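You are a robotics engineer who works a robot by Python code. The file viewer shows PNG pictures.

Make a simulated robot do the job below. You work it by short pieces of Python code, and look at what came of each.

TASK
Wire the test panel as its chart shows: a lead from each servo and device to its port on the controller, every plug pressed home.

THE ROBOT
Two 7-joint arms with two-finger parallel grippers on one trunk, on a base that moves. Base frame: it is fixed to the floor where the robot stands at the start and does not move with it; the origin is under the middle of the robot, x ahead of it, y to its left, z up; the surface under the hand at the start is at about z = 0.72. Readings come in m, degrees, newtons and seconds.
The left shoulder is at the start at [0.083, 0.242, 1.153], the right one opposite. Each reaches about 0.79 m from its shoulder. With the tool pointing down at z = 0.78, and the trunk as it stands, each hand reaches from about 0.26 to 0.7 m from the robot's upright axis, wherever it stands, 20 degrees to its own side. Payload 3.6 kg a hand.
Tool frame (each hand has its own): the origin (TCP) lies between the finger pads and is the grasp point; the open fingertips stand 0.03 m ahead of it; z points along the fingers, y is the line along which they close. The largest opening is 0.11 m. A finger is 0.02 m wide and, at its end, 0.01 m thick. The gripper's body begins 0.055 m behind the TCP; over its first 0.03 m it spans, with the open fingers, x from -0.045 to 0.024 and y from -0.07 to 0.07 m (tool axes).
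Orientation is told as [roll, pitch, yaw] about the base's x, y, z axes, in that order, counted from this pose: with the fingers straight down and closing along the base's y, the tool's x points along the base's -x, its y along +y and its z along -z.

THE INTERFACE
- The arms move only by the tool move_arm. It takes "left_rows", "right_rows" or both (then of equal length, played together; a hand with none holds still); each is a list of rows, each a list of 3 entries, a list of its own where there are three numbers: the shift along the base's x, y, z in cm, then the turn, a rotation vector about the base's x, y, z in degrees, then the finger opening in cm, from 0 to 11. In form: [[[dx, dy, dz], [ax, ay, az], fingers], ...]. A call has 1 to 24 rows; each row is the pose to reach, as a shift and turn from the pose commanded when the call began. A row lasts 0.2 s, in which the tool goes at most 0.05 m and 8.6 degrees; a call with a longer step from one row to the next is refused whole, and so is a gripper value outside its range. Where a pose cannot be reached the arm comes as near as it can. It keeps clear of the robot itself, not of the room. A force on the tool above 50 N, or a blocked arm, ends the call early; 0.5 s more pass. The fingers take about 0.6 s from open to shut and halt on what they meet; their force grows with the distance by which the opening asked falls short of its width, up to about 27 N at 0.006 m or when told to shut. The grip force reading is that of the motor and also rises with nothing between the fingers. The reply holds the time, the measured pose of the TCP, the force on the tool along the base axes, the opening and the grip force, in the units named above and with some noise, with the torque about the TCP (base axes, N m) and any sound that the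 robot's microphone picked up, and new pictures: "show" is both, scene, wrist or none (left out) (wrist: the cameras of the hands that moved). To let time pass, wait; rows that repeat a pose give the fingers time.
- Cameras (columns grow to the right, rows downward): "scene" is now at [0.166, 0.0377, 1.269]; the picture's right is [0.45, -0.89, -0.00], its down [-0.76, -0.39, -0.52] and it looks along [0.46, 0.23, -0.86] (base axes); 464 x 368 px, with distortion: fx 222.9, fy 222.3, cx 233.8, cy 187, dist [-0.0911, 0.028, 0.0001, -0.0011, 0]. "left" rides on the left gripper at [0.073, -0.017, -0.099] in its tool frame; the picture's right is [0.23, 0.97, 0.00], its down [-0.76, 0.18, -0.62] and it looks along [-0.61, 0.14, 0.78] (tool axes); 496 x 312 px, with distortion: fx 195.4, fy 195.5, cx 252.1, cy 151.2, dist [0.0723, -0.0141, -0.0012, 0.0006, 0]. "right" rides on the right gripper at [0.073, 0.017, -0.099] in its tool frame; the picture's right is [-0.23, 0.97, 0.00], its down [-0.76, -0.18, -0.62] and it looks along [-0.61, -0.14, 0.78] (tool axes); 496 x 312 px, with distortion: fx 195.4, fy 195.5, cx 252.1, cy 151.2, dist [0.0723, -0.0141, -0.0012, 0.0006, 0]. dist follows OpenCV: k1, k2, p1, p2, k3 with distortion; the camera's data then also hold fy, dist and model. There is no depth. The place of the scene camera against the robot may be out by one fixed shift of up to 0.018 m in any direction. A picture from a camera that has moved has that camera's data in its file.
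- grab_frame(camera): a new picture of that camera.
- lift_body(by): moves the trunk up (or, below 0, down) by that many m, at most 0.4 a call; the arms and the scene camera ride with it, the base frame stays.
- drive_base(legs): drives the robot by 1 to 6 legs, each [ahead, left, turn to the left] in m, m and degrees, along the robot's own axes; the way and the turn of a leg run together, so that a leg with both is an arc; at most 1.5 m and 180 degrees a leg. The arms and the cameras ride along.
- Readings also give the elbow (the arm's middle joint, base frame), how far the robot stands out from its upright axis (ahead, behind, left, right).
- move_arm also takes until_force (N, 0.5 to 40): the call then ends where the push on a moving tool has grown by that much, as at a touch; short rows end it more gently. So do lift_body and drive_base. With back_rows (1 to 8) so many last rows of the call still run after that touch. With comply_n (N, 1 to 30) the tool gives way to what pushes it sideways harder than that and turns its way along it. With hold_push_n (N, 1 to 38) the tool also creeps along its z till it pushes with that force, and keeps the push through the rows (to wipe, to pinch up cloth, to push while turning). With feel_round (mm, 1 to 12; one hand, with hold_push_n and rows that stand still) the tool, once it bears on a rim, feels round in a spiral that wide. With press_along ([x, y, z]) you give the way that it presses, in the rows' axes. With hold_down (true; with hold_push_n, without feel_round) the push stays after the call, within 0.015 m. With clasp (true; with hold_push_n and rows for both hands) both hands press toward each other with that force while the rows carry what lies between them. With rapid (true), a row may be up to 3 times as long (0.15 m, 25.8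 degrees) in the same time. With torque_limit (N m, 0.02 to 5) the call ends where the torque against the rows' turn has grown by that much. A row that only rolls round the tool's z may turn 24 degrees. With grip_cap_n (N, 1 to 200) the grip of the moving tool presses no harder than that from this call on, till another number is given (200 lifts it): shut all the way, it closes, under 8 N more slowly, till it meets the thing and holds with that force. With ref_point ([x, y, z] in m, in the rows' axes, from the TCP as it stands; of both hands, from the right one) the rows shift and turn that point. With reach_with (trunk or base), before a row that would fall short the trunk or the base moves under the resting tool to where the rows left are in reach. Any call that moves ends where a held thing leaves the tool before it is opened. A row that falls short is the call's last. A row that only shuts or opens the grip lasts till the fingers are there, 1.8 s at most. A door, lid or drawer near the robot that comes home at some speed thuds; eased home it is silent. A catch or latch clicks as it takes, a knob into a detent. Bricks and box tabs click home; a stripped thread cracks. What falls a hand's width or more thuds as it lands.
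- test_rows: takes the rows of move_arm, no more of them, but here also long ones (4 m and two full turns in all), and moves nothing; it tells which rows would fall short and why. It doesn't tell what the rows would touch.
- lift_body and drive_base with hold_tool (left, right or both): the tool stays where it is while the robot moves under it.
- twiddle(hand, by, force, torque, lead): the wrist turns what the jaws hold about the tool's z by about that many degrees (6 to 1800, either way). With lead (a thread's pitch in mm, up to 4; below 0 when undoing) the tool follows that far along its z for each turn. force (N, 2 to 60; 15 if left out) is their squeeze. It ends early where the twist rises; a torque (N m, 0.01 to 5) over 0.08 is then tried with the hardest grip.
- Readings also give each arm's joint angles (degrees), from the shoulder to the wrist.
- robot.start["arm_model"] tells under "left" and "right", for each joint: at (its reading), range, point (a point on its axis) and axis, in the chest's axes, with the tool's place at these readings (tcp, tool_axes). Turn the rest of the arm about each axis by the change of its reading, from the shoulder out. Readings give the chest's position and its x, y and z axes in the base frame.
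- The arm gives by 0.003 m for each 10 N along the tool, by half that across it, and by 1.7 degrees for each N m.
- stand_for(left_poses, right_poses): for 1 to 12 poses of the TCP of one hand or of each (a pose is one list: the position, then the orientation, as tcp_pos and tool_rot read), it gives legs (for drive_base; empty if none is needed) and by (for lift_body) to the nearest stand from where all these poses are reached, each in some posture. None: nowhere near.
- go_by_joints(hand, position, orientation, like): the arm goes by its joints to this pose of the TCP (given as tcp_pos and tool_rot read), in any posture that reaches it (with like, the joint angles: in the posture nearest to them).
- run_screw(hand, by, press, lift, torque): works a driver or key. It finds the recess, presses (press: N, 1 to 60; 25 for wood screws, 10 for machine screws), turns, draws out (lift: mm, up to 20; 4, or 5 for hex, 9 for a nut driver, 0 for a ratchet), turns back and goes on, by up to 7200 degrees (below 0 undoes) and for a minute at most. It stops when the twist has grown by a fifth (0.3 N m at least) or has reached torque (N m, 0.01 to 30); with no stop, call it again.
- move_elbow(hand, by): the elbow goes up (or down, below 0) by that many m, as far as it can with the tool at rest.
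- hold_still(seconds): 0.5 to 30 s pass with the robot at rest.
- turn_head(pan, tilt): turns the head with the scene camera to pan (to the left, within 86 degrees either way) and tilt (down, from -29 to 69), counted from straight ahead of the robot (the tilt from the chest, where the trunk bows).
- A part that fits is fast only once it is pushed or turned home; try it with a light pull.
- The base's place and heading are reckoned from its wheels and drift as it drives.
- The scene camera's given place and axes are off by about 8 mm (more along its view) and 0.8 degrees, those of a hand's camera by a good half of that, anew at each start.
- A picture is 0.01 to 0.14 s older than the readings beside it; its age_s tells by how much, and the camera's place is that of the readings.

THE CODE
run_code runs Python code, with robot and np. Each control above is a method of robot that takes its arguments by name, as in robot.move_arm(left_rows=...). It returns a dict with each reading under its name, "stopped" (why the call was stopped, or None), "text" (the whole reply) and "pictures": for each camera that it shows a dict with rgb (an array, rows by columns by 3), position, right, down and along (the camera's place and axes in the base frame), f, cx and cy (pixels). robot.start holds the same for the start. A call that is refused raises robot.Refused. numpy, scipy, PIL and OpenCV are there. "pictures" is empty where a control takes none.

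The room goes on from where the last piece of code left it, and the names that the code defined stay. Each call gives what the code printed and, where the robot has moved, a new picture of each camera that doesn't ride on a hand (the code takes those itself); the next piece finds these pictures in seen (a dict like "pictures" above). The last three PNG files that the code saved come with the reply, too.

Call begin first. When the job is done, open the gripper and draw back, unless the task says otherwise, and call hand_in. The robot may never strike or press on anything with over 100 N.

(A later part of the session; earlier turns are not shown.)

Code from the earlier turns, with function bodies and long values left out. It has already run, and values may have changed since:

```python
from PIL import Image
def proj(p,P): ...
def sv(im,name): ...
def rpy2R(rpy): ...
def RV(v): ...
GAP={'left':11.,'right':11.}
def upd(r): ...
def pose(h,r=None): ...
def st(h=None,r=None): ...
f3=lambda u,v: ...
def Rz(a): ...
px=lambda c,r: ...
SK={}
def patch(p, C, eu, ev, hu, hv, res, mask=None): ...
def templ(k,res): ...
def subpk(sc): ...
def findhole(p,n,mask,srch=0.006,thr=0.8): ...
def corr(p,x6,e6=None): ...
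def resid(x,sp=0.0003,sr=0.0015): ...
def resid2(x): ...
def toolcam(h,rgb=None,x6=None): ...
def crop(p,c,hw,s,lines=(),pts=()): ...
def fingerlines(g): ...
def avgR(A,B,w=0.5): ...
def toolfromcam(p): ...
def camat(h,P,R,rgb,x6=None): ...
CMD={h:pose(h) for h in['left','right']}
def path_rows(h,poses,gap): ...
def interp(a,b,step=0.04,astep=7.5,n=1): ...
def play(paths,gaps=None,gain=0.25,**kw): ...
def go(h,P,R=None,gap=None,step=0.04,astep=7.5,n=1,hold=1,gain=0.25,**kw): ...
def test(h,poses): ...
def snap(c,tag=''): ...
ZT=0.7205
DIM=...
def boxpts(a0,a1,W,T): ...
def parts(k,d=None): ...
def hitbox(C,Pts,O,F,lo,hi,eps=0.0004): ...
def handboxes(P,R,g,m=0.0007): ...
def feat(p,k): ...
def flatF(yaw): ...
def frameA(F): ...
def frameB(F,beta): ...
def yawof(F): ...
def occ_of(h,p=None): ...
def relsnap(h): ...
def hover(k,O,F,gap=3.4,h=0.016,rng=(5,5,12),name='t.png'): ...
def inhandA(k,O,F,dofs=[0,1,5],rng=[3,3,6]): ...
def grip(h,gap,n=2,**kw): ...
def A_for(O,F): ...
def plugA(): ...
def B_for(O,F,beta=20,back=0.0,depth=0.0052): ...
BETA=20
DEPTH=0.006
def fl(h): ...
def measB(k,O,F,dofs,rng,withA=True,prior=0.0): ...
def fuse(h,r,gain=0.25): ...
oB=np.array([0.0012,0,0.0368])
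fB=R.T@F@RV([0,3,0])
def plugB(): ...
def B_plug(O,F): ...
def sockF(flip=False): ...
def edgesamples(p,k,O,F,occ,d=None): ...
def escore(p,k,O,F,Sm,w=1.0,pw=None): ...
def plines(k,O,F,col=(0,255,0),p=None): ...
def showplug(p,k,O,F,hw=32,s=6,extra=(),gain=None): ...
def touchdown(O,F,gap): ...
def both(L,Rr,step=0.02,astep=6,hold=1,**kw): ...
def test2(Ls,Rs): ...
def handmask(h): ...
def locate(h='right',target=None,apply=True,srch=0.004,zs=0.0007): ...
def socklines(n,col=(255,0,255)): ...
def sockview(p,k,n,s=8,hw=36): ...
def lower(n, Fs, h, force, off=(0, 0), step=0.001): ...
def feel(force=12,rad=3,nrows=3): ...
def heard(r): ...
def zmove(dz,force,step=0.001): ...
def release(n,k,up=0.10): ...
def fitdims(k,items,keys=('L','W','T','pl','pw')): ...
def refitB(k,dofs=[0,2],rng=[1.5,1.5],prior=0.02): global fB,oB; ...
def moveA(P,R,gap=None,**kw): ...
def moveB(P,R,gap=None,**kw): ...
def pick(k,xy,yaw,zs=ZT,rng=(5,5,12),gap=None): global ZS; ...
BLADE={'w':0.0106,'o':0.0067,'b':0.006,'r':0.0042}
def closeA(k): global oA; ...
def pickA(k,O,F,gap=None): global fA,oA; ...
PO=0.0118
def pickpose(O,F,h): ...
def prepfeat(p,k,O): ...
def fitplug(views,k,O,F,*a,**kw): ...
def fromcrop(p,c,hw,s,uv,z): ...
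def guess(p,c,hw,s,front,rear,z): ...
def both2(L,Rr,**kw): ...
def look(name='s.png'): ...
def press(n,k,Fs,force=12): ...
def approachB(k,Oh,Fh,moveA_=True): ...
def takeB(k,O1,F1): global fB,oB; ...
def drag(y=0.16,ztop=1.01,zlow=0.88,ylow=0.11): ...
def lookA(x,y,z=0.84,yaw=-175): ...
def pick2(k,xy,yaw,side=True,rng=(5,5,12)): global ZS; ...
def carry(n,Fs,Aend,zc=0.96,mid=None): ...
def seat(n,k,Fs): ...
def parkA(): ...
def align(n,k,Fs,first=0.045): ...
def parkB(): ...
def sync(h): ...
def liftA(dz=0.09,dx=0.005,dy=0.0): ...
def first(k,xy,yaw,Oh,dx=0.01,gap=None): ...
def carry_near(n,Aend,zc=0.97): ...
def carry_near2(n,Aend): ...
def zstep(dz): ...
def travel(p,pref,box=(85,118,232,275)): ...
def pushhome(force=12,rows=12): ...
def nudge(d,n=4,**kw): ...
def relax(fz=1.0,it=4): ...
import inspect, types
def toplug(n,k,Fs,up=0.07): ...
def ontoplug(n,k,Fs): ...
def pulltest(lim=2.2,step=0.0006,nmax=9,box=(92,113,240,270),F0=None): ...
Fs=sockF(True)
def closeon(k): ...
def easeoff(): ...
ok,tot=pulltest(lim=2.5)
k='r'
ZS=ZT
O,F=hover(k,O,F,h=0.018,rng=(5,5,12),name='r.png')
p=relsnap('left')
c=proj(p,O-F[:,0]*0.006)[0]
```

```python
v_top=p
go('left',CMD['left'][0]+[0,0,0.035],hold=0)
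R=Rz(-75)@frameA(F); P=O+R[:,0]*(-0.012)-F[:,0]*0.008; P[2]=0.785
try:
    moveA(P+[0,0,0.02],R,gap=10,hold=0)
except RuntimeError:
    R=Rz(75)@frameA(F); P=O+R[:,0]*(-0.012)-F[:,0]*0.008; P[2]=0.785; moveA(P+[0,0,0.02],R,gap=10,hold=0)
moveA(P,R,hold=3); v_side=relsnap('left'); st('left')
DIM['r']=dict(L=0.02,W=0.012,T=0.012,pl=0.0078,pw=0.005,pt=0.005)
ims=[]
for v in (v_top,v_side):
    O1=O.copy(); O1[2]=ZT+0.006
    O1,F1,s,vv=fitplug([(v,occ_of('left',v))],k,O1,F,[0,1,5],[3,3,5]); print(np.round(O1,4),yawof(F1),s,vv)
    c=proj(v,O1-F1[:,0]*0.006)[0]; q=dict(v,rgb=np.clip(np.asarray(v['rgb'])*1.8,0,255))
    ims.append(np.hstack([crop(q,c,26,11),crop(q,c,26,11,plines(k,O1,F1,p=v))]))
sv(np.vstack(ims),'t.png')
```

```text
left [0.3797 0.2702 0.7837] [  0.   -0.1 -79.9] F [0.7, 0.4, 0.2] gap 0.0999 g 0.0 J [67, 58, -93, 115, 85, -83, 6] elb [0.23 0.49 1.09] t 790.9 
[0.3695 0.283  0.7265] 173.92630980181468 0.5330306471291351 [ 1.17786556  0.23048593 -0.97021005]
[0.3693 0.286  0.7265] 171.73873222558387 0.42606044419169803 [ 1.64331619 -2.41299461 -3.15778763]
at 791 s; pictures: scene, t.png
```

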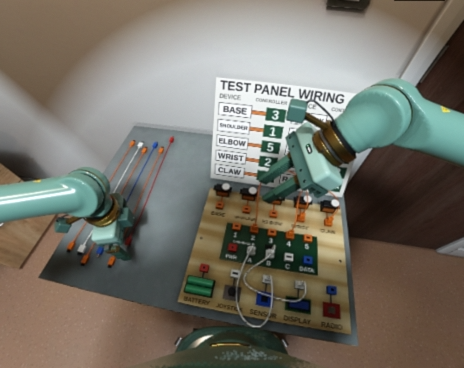

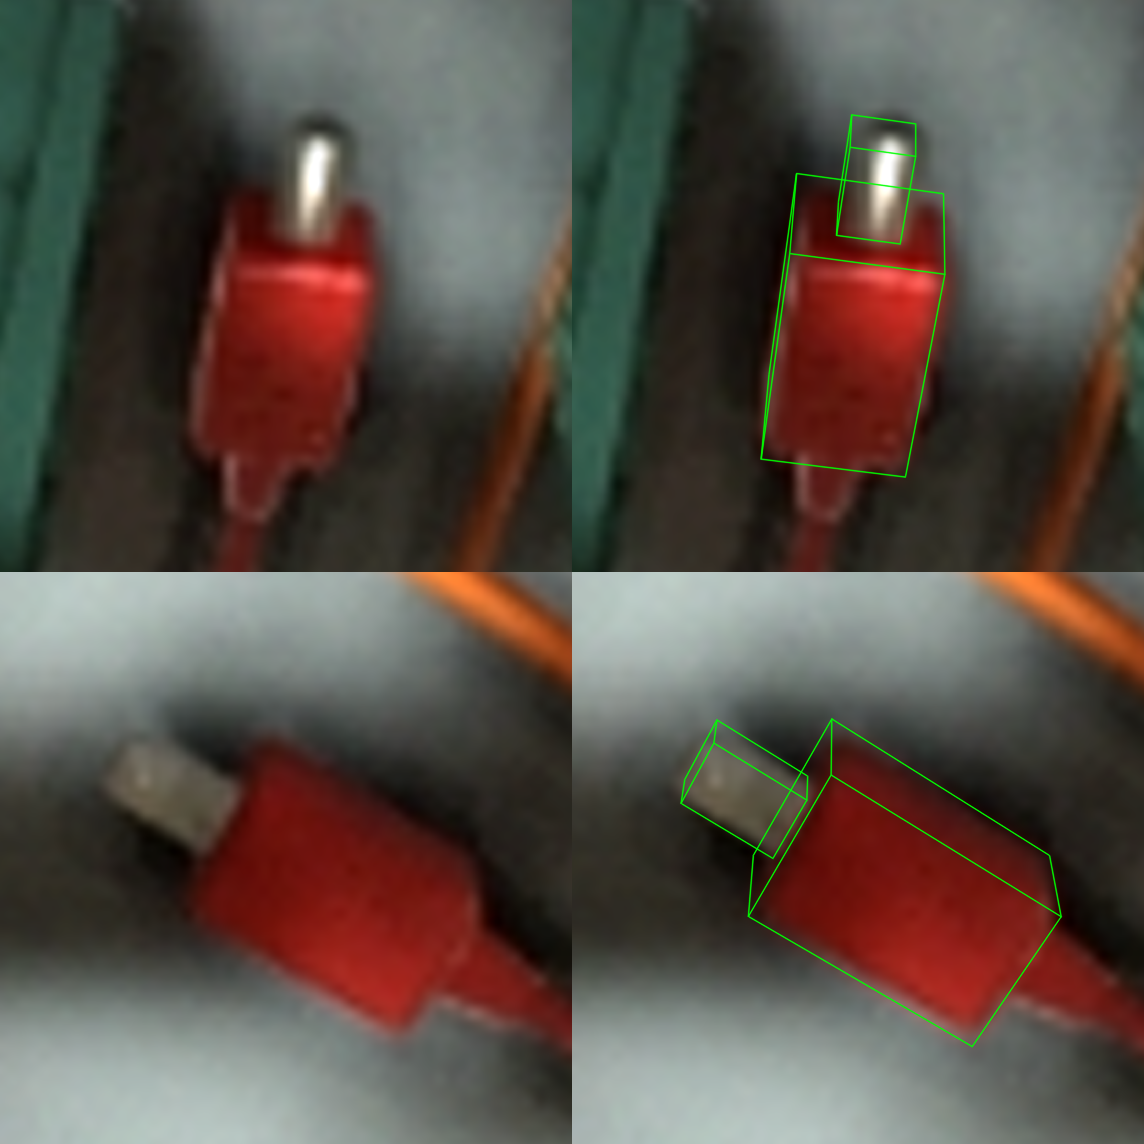

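```python
DIM['r']=dict(L=0.0197,W=0.0116,T=0.0102,pl=0.008,pw=0.0052,pt=0.0052); BLADE['r']=0.0042
go('left',CMD['left'][0]+[0,0,0.025],hold=0)
res=first('r',(0.370,0.283),174,[0.35,0.18,0.87],dx=0.01)
```

```text
plug [0.3692 0.2828 0.7256] 176.4 score 0.47 shift [ 0.8 -0.1  2.4]
STOPPED stopped in row 8 (left hand): the force on the tool changed by as much as was asked; the commanded pose now lies on the row's line, as far along as the tool got
touch at 0.7208 [-0.8, -0.2, 1.3]
score 0.55 shift [-0.5 -1.8 -3.4] in tool [-12.3   2.3  25.9] [ 0.  -0.  -3.4]
score 0.53 shift [ 0.2  0.7 -0.1] in tool [-11.6  -0.7  25.9] [-0.   0.  -0.1]
left [0.3579 0.2861 0.7517] [ 0.  -0.2 -7. ] F [0.1, -0.4, -0.5] gap 0.0043 g 27.1 J [61, 61, -94, 114, 78, -78, 76] elb [0.22 0.5  1.08] t 800.0 
True
score 0.53 shift [-1.2 -1.5 -1.5 -1.5] in tool [ 0.6  1.6 49.2] [-0.  -1.5  0. ]
left [0.3453 0.1947 0.89  ] [ -0.2 -12.  -69.8] F [-0.7, -0.4, 0.8] gap 0.0043 g 27.5 J [72, 61, -86, 136, 92, -88, 31] elb [0.23 0.5  1.11] t 809.4 
right [0.3651 0.1382 0.8944] [ -0.1  57.9 -70.3] F [0.5, -1.0, -0.1] gap 0.0318 g 0.0 J [61, 13, -79, 93, -100, 56, -65] elb [ 0.32 -0.29  1.  ] t 809.4
at 809 s; pictures: scene, r.png, l.png, t.png
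```

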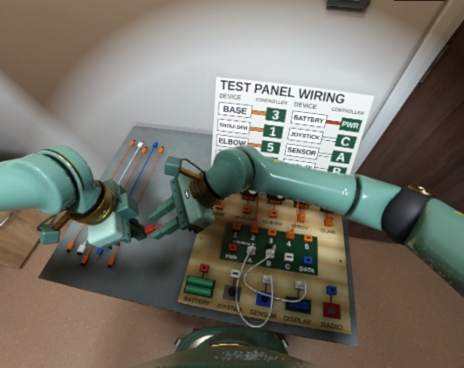

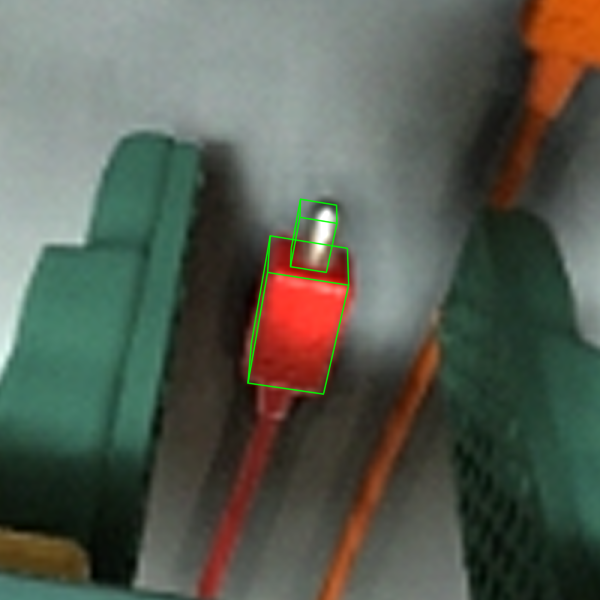

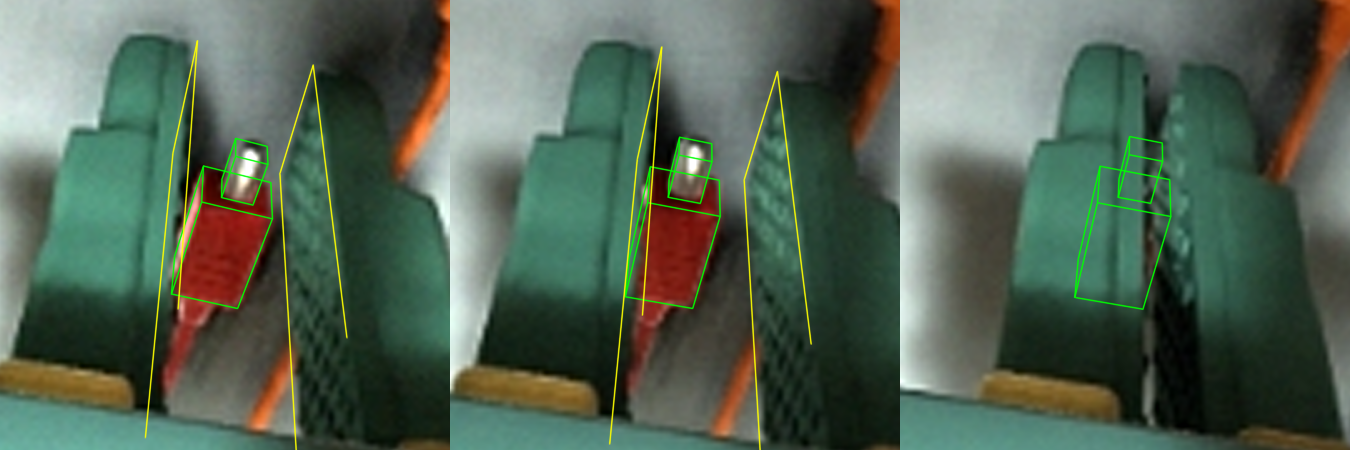

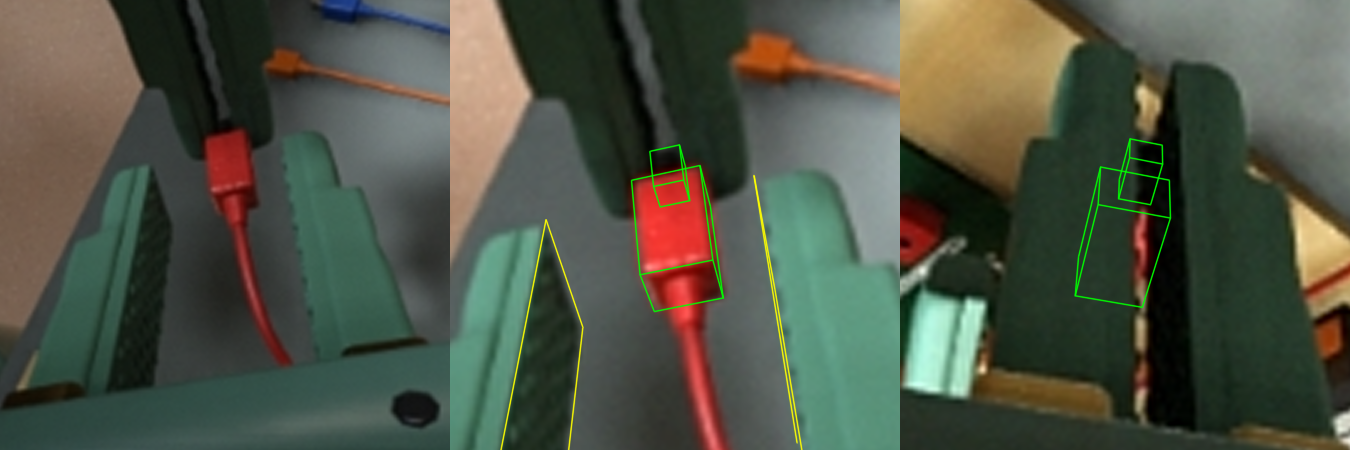

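```python
if takeB(k,*res):
    drag(0.18,1.0,0.88,0.12); p=lookA(0.54,0.16)
```

```text
score 0.54 shift [ 0.1  0.1 -0.4] in tool [ 1.7 -0.1 39.8] [ 0.  -1.5  0. ]
right [0.362  0.1497 0.8868] [ -0.4  57.6 -70.4] F [0.1, -0.7, -0.1] gap 0.011 g 26.7 J [60, 11, -80, 91, -101, 55, -65] elb [ 0.32 -0.27  1.  ] t 811.8 
left [0.3463 0.1956 0.8908] [ -0.2 -12.1 -69.8] F [0.6, -0.5, 0.6] gap 0.0494 g 0.0 J [72, 61, -86, 136, 92, -88, 30] elb [0.23 0.5  1.11] t 813.0 
in B [ 2. -0. 37.] beta 20.8 score 0.49
left [0.5402 0.1622 0.8398] [   0.     0.  -174.9] F [0.4, 0.2, 0.0] gap 0.0798 g 0.1 J [75, 28, -82, 80, 101, -100, -93] elb [0.34 0.36 1.07] t 825.8 
right [0.3131 0.118  0.9161] [  0.3   7.3 -29.8] F [-0.3, -1.0, -0.5] gap 0.011 g 27.1 J [96, -7, -103, 98, -114, 86, -71] elb [ 0.38 -0.18  1.17] t 825.8
at 826 s; pictures: scene, t.png, l.png
```

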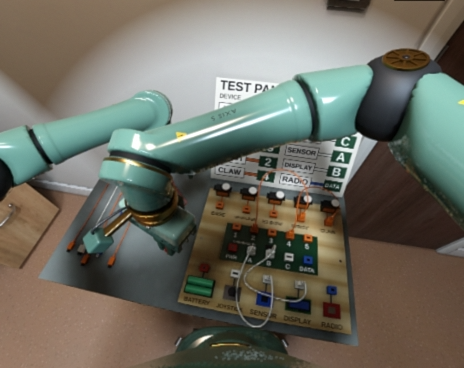

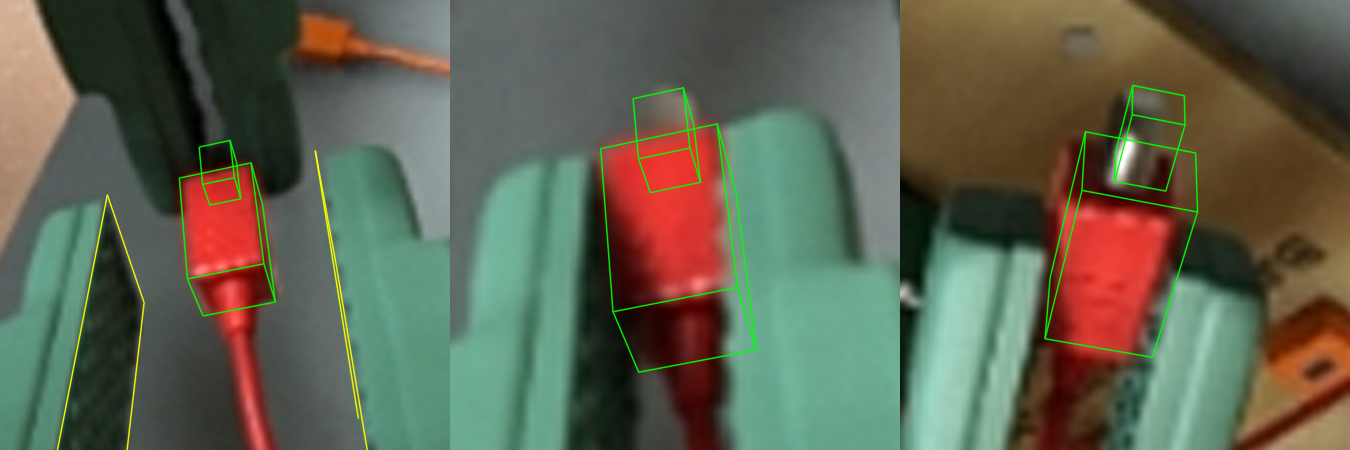

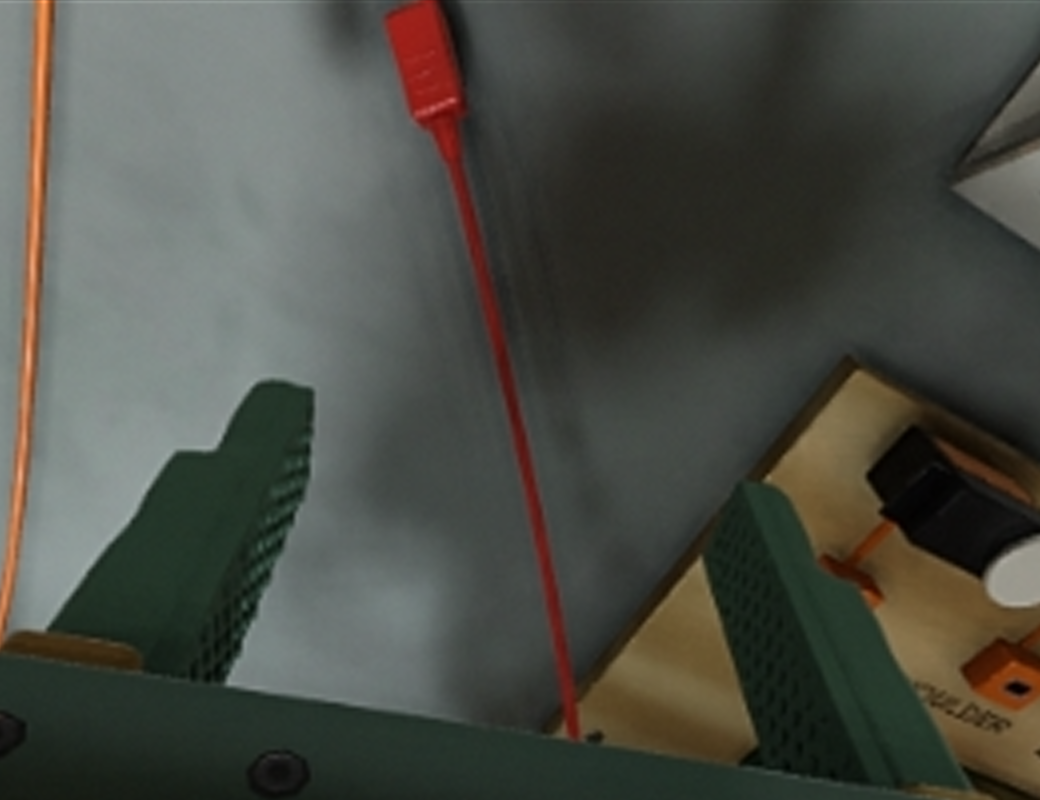

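```python
xy,yaw=guess(p,(252,100),(130,100),4,(411,5),(440,110),ZT+DIM[k]['T'])
print(plugB()[0], np.linalg.norm(plugB()[0]-np.r_[xy,ZT]))
sv(crop(p,(248,156),(248,156),2.5),'l.png')
```

```text
[0.5967 0.2044 0.7307] 32.9 18.8
[0.30563548 0.12031297 0.87982915] 0.34226748178377175
at 826 s; pictures: l.png
```

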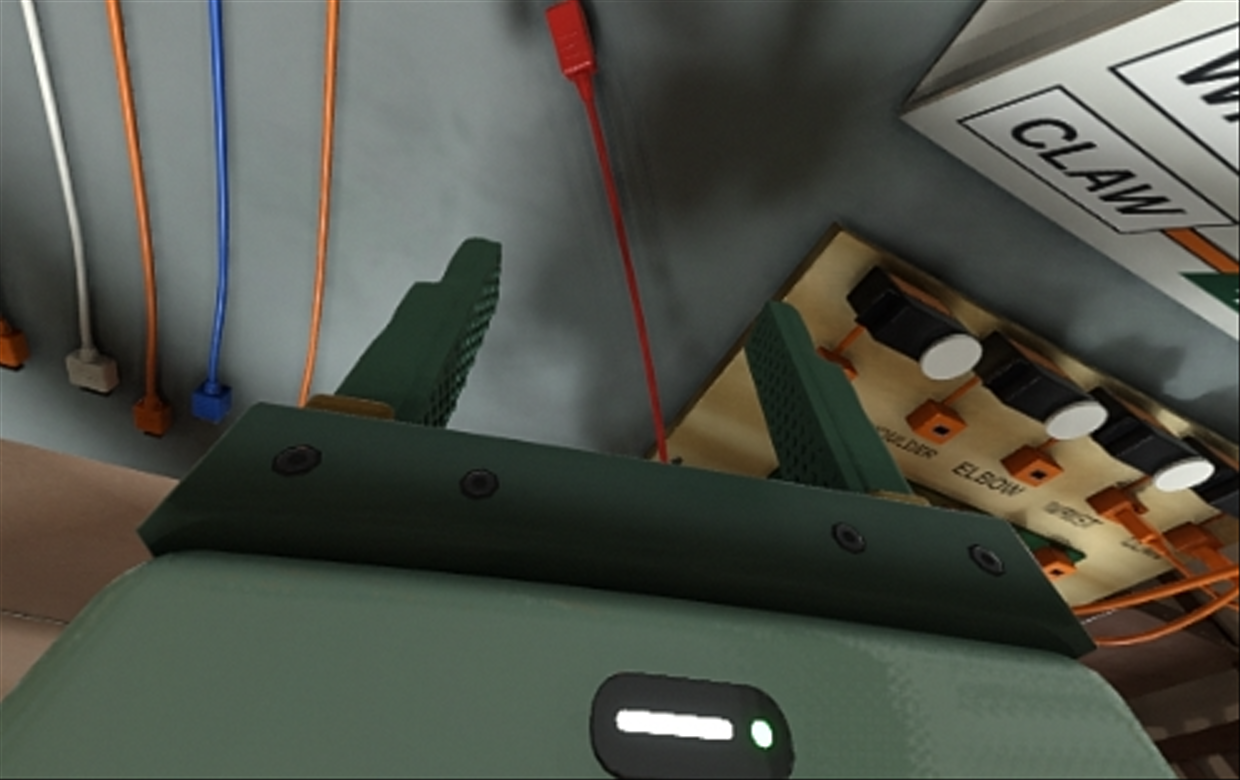

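```python
ok=pick2(k,xy,yaw); print(ok); st()
```

```text
plug [0.593  0.2027 0.7256] 33.3 score 0.6 shift [-4.   0.5  0.4]
side fit [ 0.4 -0.5  4. ] 0.55
STOPPED stopped in row 8 (left hand): the force on the tool changed by as much as was asked; the commanded pose now lies on the row's line, as far along as the tool got
touch at 0.7208 [-0.2, 0.2, 0.0]
score 0.61 shift [-1.3  0.1  0.6] in tool [-13.1  -0.2  25.9] [-0.   0.   0.6]
score 0.59 shift [ 1.   0.1 -0. ] in tool [-10.8  -0.1  25.9] [ 0. -0. -0.]
score 0.61 shift [-0.   0.4  0.2] in tool [-11.8  -0.4  25.9] [-0.   0.   0.2]
left [0.6028 0.2095 0.7512] [ 1.000e-01 -2.000e-01 -1.466e+02] F [-0.1, -0.1, 1.4] gap 0.0041 g 26.6 J [70, 16, -79, 40, 95, -84, -97] elb [0.35 0.3  1.05] t 838.2 
True
left [0.6028 0.2095 0.7512] [ 1.000e-01 -2.000e-01 -1.466e+02] F [-0.1, -0.1, 1.4] gap 0.0041 g 26.6 J [70, 16, -79, 40, 95, -84, -97] elb [0.35 0.3  1.05] t 838.2 
right [0.3131 0.1178 0.916 ] [  0.3   7.2 -29.8] F [0.0, 0.5, -0.3] gap 0.011 g 27.3 J [96, -7, -103, 98, -114, 86, -71] elb [ 0.38 -0.18  1.17] t 838.2
at 838 s; pictures: scene, r.png, t.png
```

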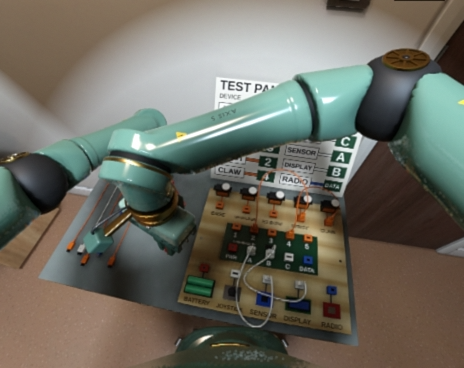

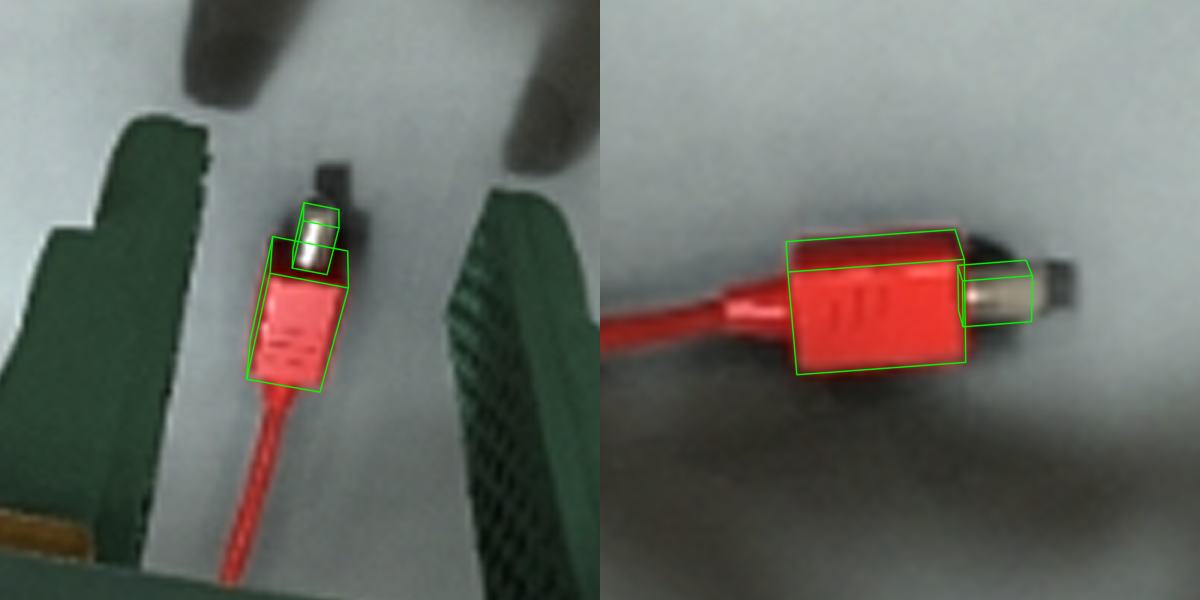

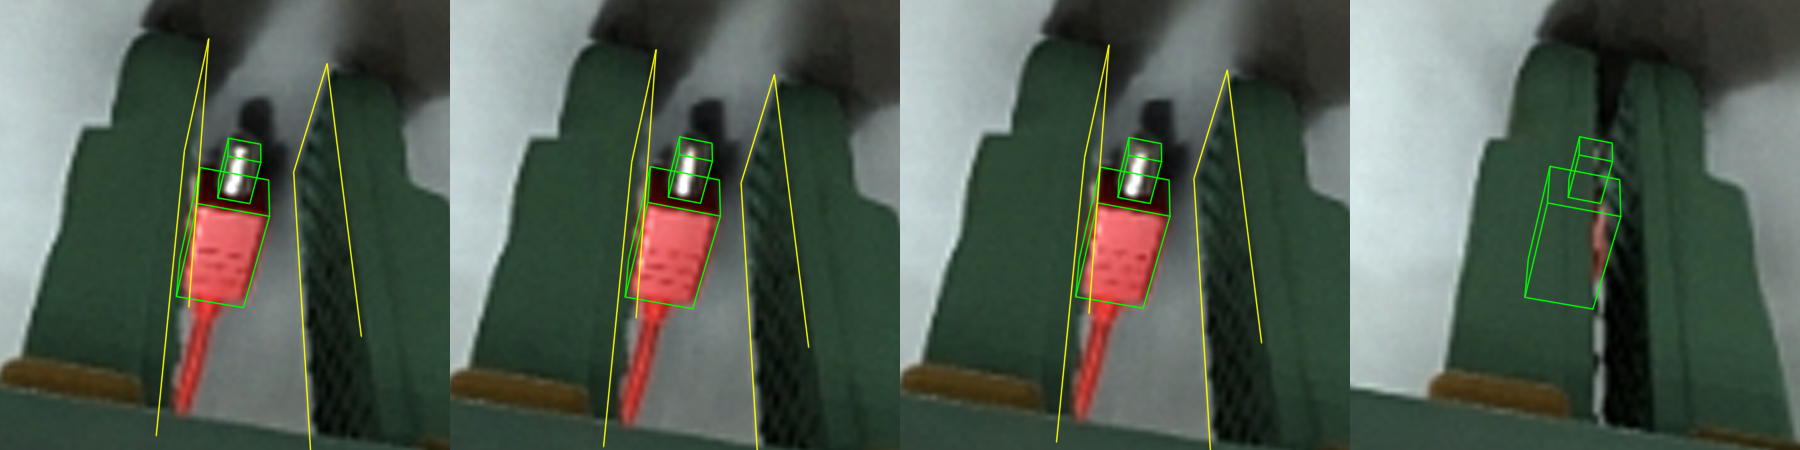

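```python
n='PWR'; Fs=sockF(True)
liftA(0.10,-0.03)
both2(A_for(np.array([0.46,0.21,0.96]),Rz(45)@RV([0,5,0])),B_plug(np.array([0.35,0.01,0.96]),Rz(120)@RV([0,30,0])),hold=0)
carry_near2(n,[0.34,0.21,0.88])
```

```text
left [0.3456 0.2273 0.9007] [   0.   -12.  -105.3] F [-0.5, -0.3, -0.7] gap 0.0041 g 26.7 J [79, 66, -89, 132, 106, -87, -15] elb [0.22 0.51 1.13] t 849.7 
right [ 0.3731 -0.0034  0.8744] [  0.  -20.8 170.1] F [0.8, -0.2, -0.9] gap 0.011 g 27.1 J [76, 15, -86, 95, -127, 110, 53] elb [ 0.36 -0.29  1.07] t 849.7
at 850 s; pictures: scene, l.png, r.png, s.png
```

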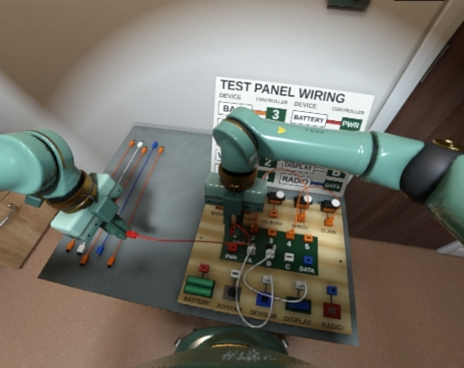

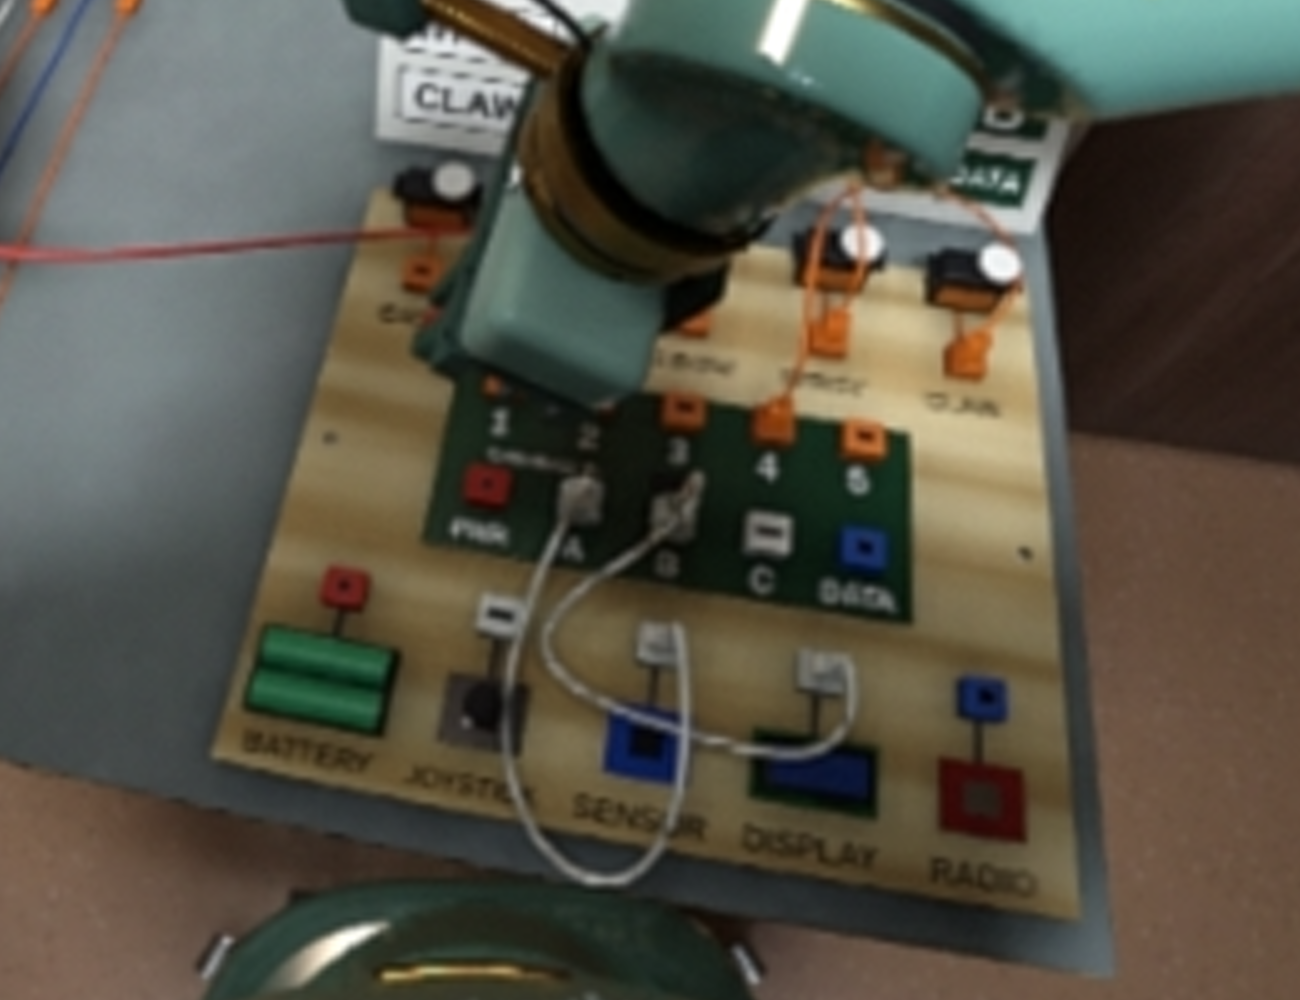

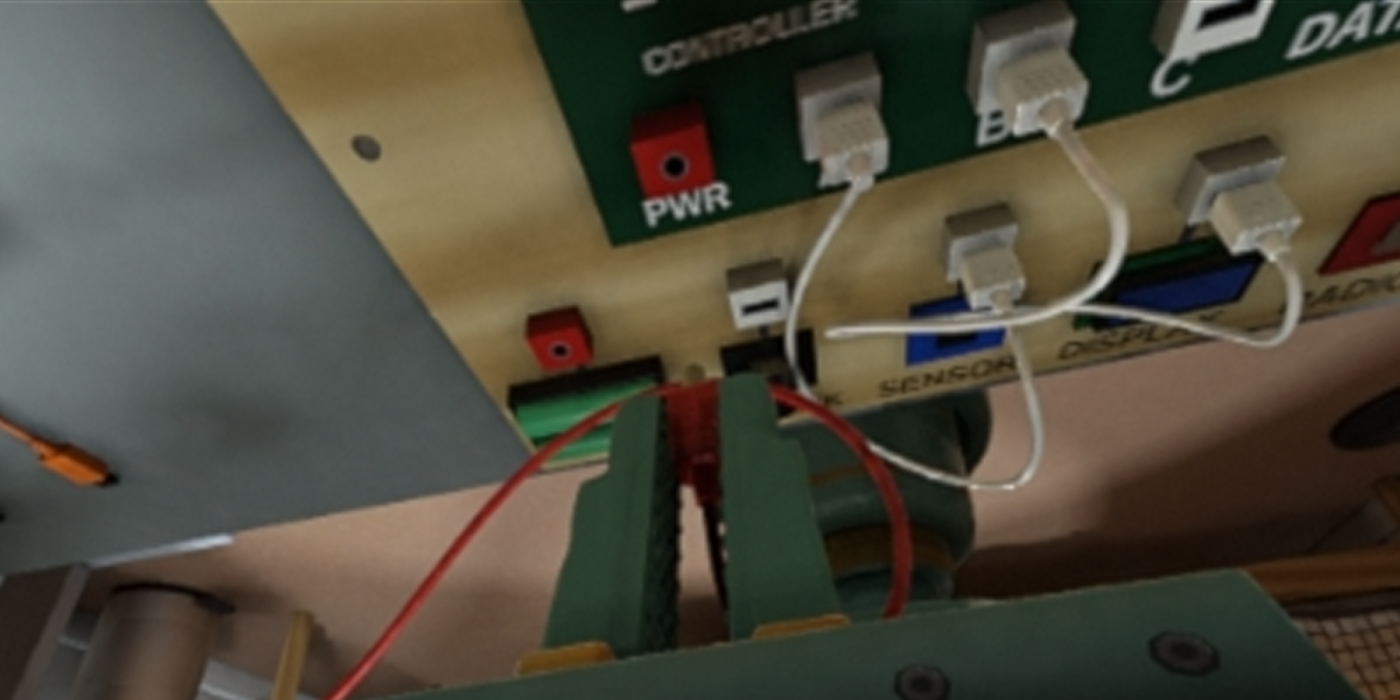

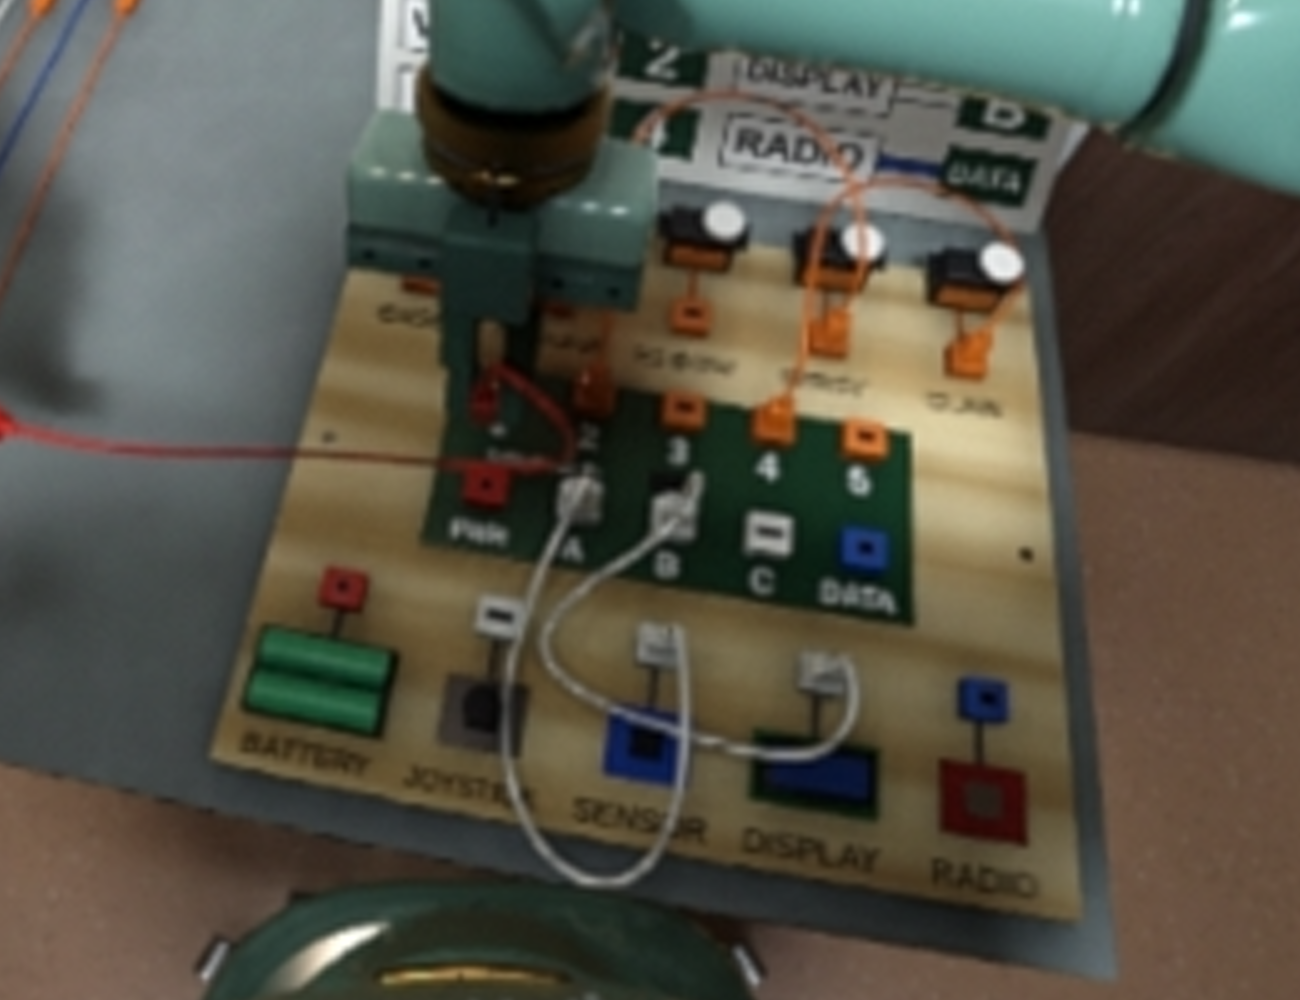

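```python
moveA(*A_for(np.array([0.34,0.195,0.865]),Rz(75)@RV([0,12,0])),hold=0)
align(n,k,Fs); print(np.round(oB*1000,1),np.degrees(np.arctan2(fB[0,0],fB[2,0])))
```

```text
refit [ 0.3 -0.2] score 0.63
holes {'1': [-1.5, 0.1], 'PWR': [-1.7, 0.4], 'C': [-2.0, -0.5]} corr [ 1.2 -0.5 -0.4]
holes {'1': [0.0, 0.1], 'C': [0.3, 1.2]} corr [ 0.3 -0.3  0.7]
right [ 0.3723 -0.0052  0.8009] [ 1.000e-01 -2.080e+01  1.701e+02] F [-0.7, 1.0, 0.2] gap 0.011 g 27.3 J [67, 13, -88, 86, -132, 104, 50] elb [ 0.34 -0.28  1.03] t 855.3 
[ 1.9 -0.  37.4] 20.84822197338246
at 855 s; pictures: scene, t.png
```

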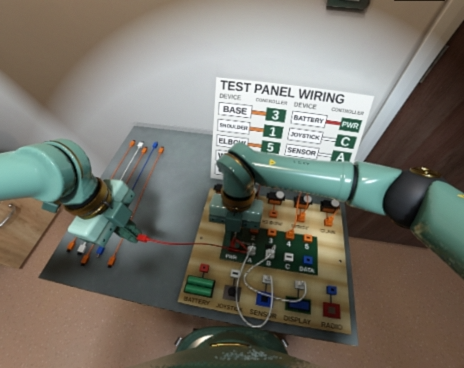

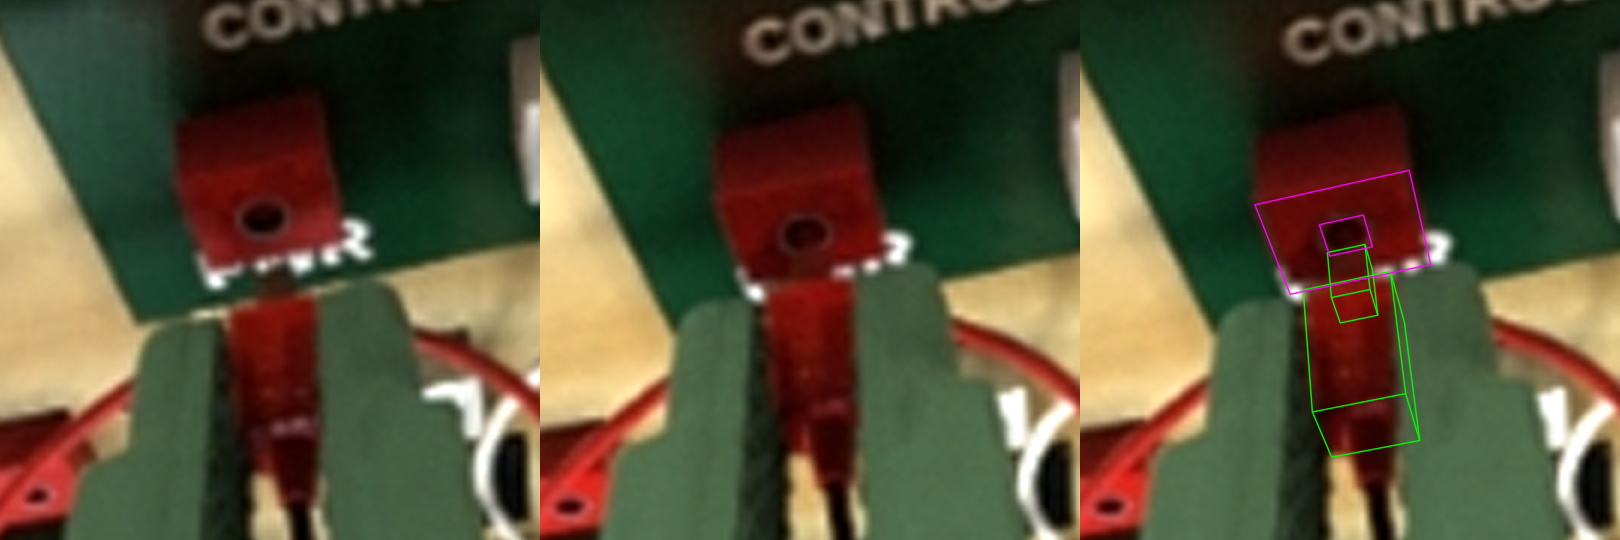

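```python
def faceh(n):
    P,R=pose('right'); return (P[2]+(R@oB)[2]-SK[n][2])*1000
def insert(n,k,Fs,start=True):
    if start:
        P,R=B_plug(SK[n]+[0,0,0.0098],Fs); P=CMD['right'][0]+(P-CMD['right'][0])*np.array([0.7,0.7,1]); go('right',P,R,hold=2,gain=0)
    snapd=False; felt=False
    for i in range(22):
        P0,R=CMD['right']; r=upd(robot.move_arm(right_rows=path_rows('right',[(P0+[0,0,-0.001],R)]*3,GAP['right']))); CMD['right']=(P0+[0,0,-0.001],R)
        h=faceh(n); F=r['right_ft_force']; print(round(h,1),F,heard(r) or '',end=' | ')
        if any('snap' in l or 'click' in l for l in heard(r)): snapd=True; break
        if (F[2]>6.5 and h>4.0) or F[2]>11 or h<-3.5: break
    print()
    p=relsnap('right'); sv(sockview(p,k,n,6,45),'t.png'); print('snap',snapd,'h',round(faceh(n),1)); return snapd
def confirm(n,k,box=(92,113,240,270)):
    r=upd(robot.hold_still(seconds=0.5)); print('F',r['right_ft_force'],heard(r))
    sync('right'); grip('right',DIM[k]['W']*100+0.7,3); nudge([0,0,0.001]); sync('right'); grip('right',0,3)
    ok,tot=pulltest(lim=2.4,box=box)
    if ok:
        easeoff(); im=release(n,k); t=np.asarray(Image.open('t.png')); sv(np.hstack([t[:540,:540],im]),'r.png')
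    return ok
s=insert(n,k,Fs)
```

```text
9.8 [0.4, -0.3, -0.9]  | 8.0 [0.7, 0.6, 1.2]  | 8.6 [-1.0, 0.4, 2.1]  | 8.1 [-0.6, 0.1, 2.8]  | 7.8 [-1.6, 0.7, 3.6]  | 6.3 [-1.7, -0.8, 5.5]  | 5.9 [-2.2, 0.2, 7.6]  | 
snap False h 5.9
at 861 s; pictures: scene, t.png
```

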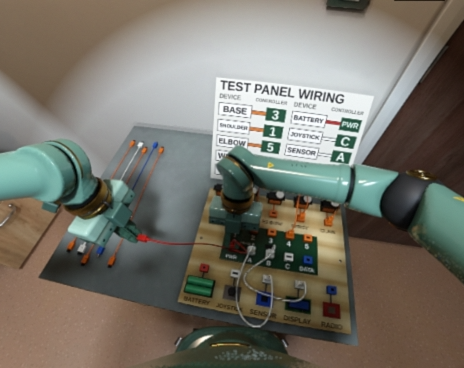

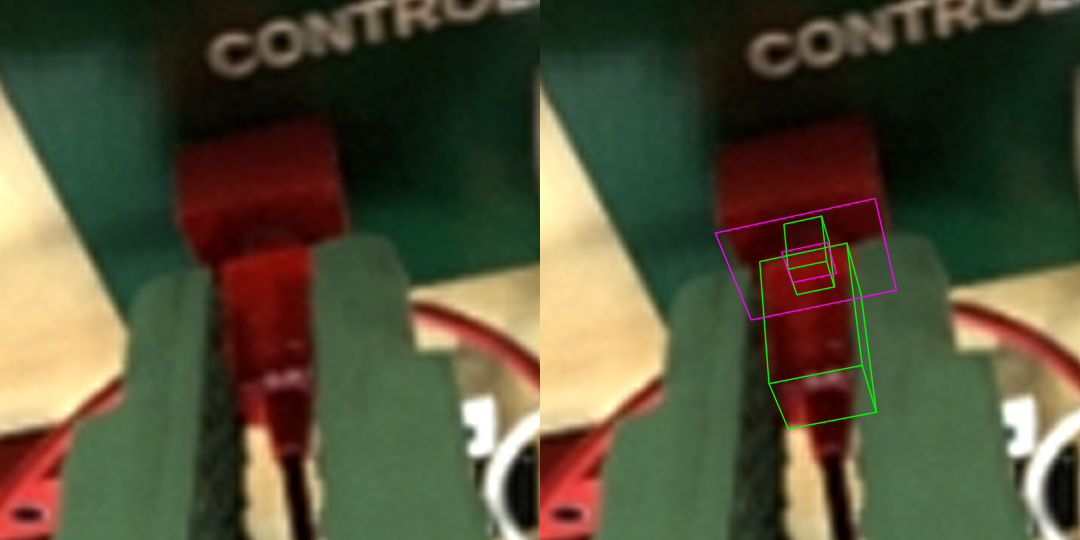

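```python
r=feel(10,2.5); print(faceh(n)); p=relsnap('right'); sv(sockview(p,k,n,6,45),'t.png')
```

```text
moved [ 0.6  0.8 -4.4] turn [-0.  -0.2  0.6] F [-1.3, 0.0, 0.9] t 866.0
['the right tool went since the first touch: [-0.0003, 0.0, -0.005]', 'heard: snap', 'stopped in row 3 (right hand): it sank and bears again, or is held from two sides; the commanded pose is now the measured one']
1.4369375050031774
at 866 s; pictures: scene, t.png
```

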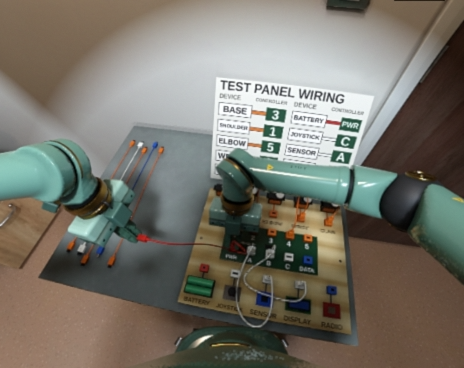

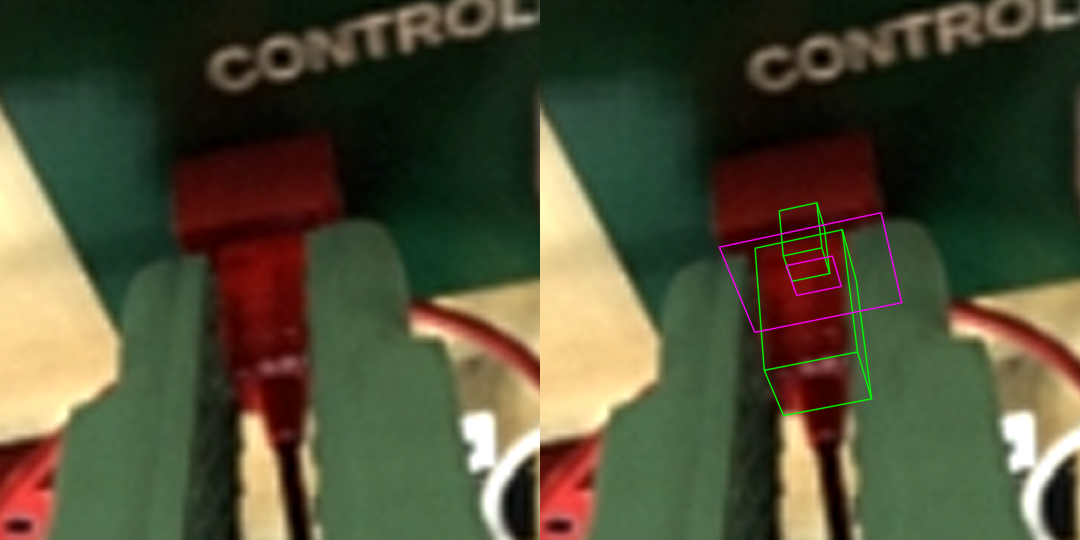

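```python
ok=confirm(n,k); look()
```

```text
F [-1.4, -0.7, 0.4] []
right [ 0.3728 -0.0039  0.7862] [  0.  -20.6 170.8] F [0.2, 1.5, 0.4] gap 0.0189 g 0.1 J [66, 12, -89, 84, -132, 102, 49] elb [ 0.34 -0.28  1.02] t 867.4 
d [0. 0. 1.] F [0.9, 0.5, 0.0] T [-0.02, 0.03, 0.02] [] 
right [ 0.3724 -0.0036  0.786 ] [  0.  -20.6 170.8] F [0.1, -0.7, -0.2] gap 0.0107 g 27.0 J [66, 12, -89, 84, -132, 102, 49] elb [ 0.34 -0.28  1.02] t 869.3 
d [0.  0.  0.6] F [1.6, -0.2, -0.3] T [0.0, -0.08, -0.01] [] 
   z 0.1 pic (0.99, np.float32(-0.01), np.float32(0.07))
d [0.  0.  0.6] F [-0.3, 2.0, -1.4] T [0.07, 0.01, -0.04] [] 
   z 0.1 pic (0.99, np.float32(0.0), np.float32(0.02))
d [0.  0.  0.6] F [-0.3, 0.4, -4.3] T [0.02, -0.05, -0.05] [] 
   z 0.5 pic (0.99, np.float32(0.08), np.float32(-0.01))
   mean F [-1.3, -0.4, -4.6]
HOLDS
d [ 0.   0.  -0.8] F [-1.0, 2.7, -4.1] T [0.08, -0.05, -0.01] [] 
d [ 0.   0.  -0.8] F [-1.0, 0.5, 0.2] T [-0.01, 0.04, 0.05] [] 
d [ 0.   0.  -0.8] F [-1.3, -0.7, 1.4] T [-0.02, 0.09, 0.01] [] 
right [ 0.3734 -0.0032  0.786 ] [ 1.000e-01 -2.070e+01  1.708e+02] F [-0.7, 0.1, -0.1] gap 0.026 g 0.0 J [66, 12, -89, 84, -132, 102, 49] elb [ 0.34 -0.28  1.02] t 876.7
at 883 s; pictures: scene, r.png, s.png
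```

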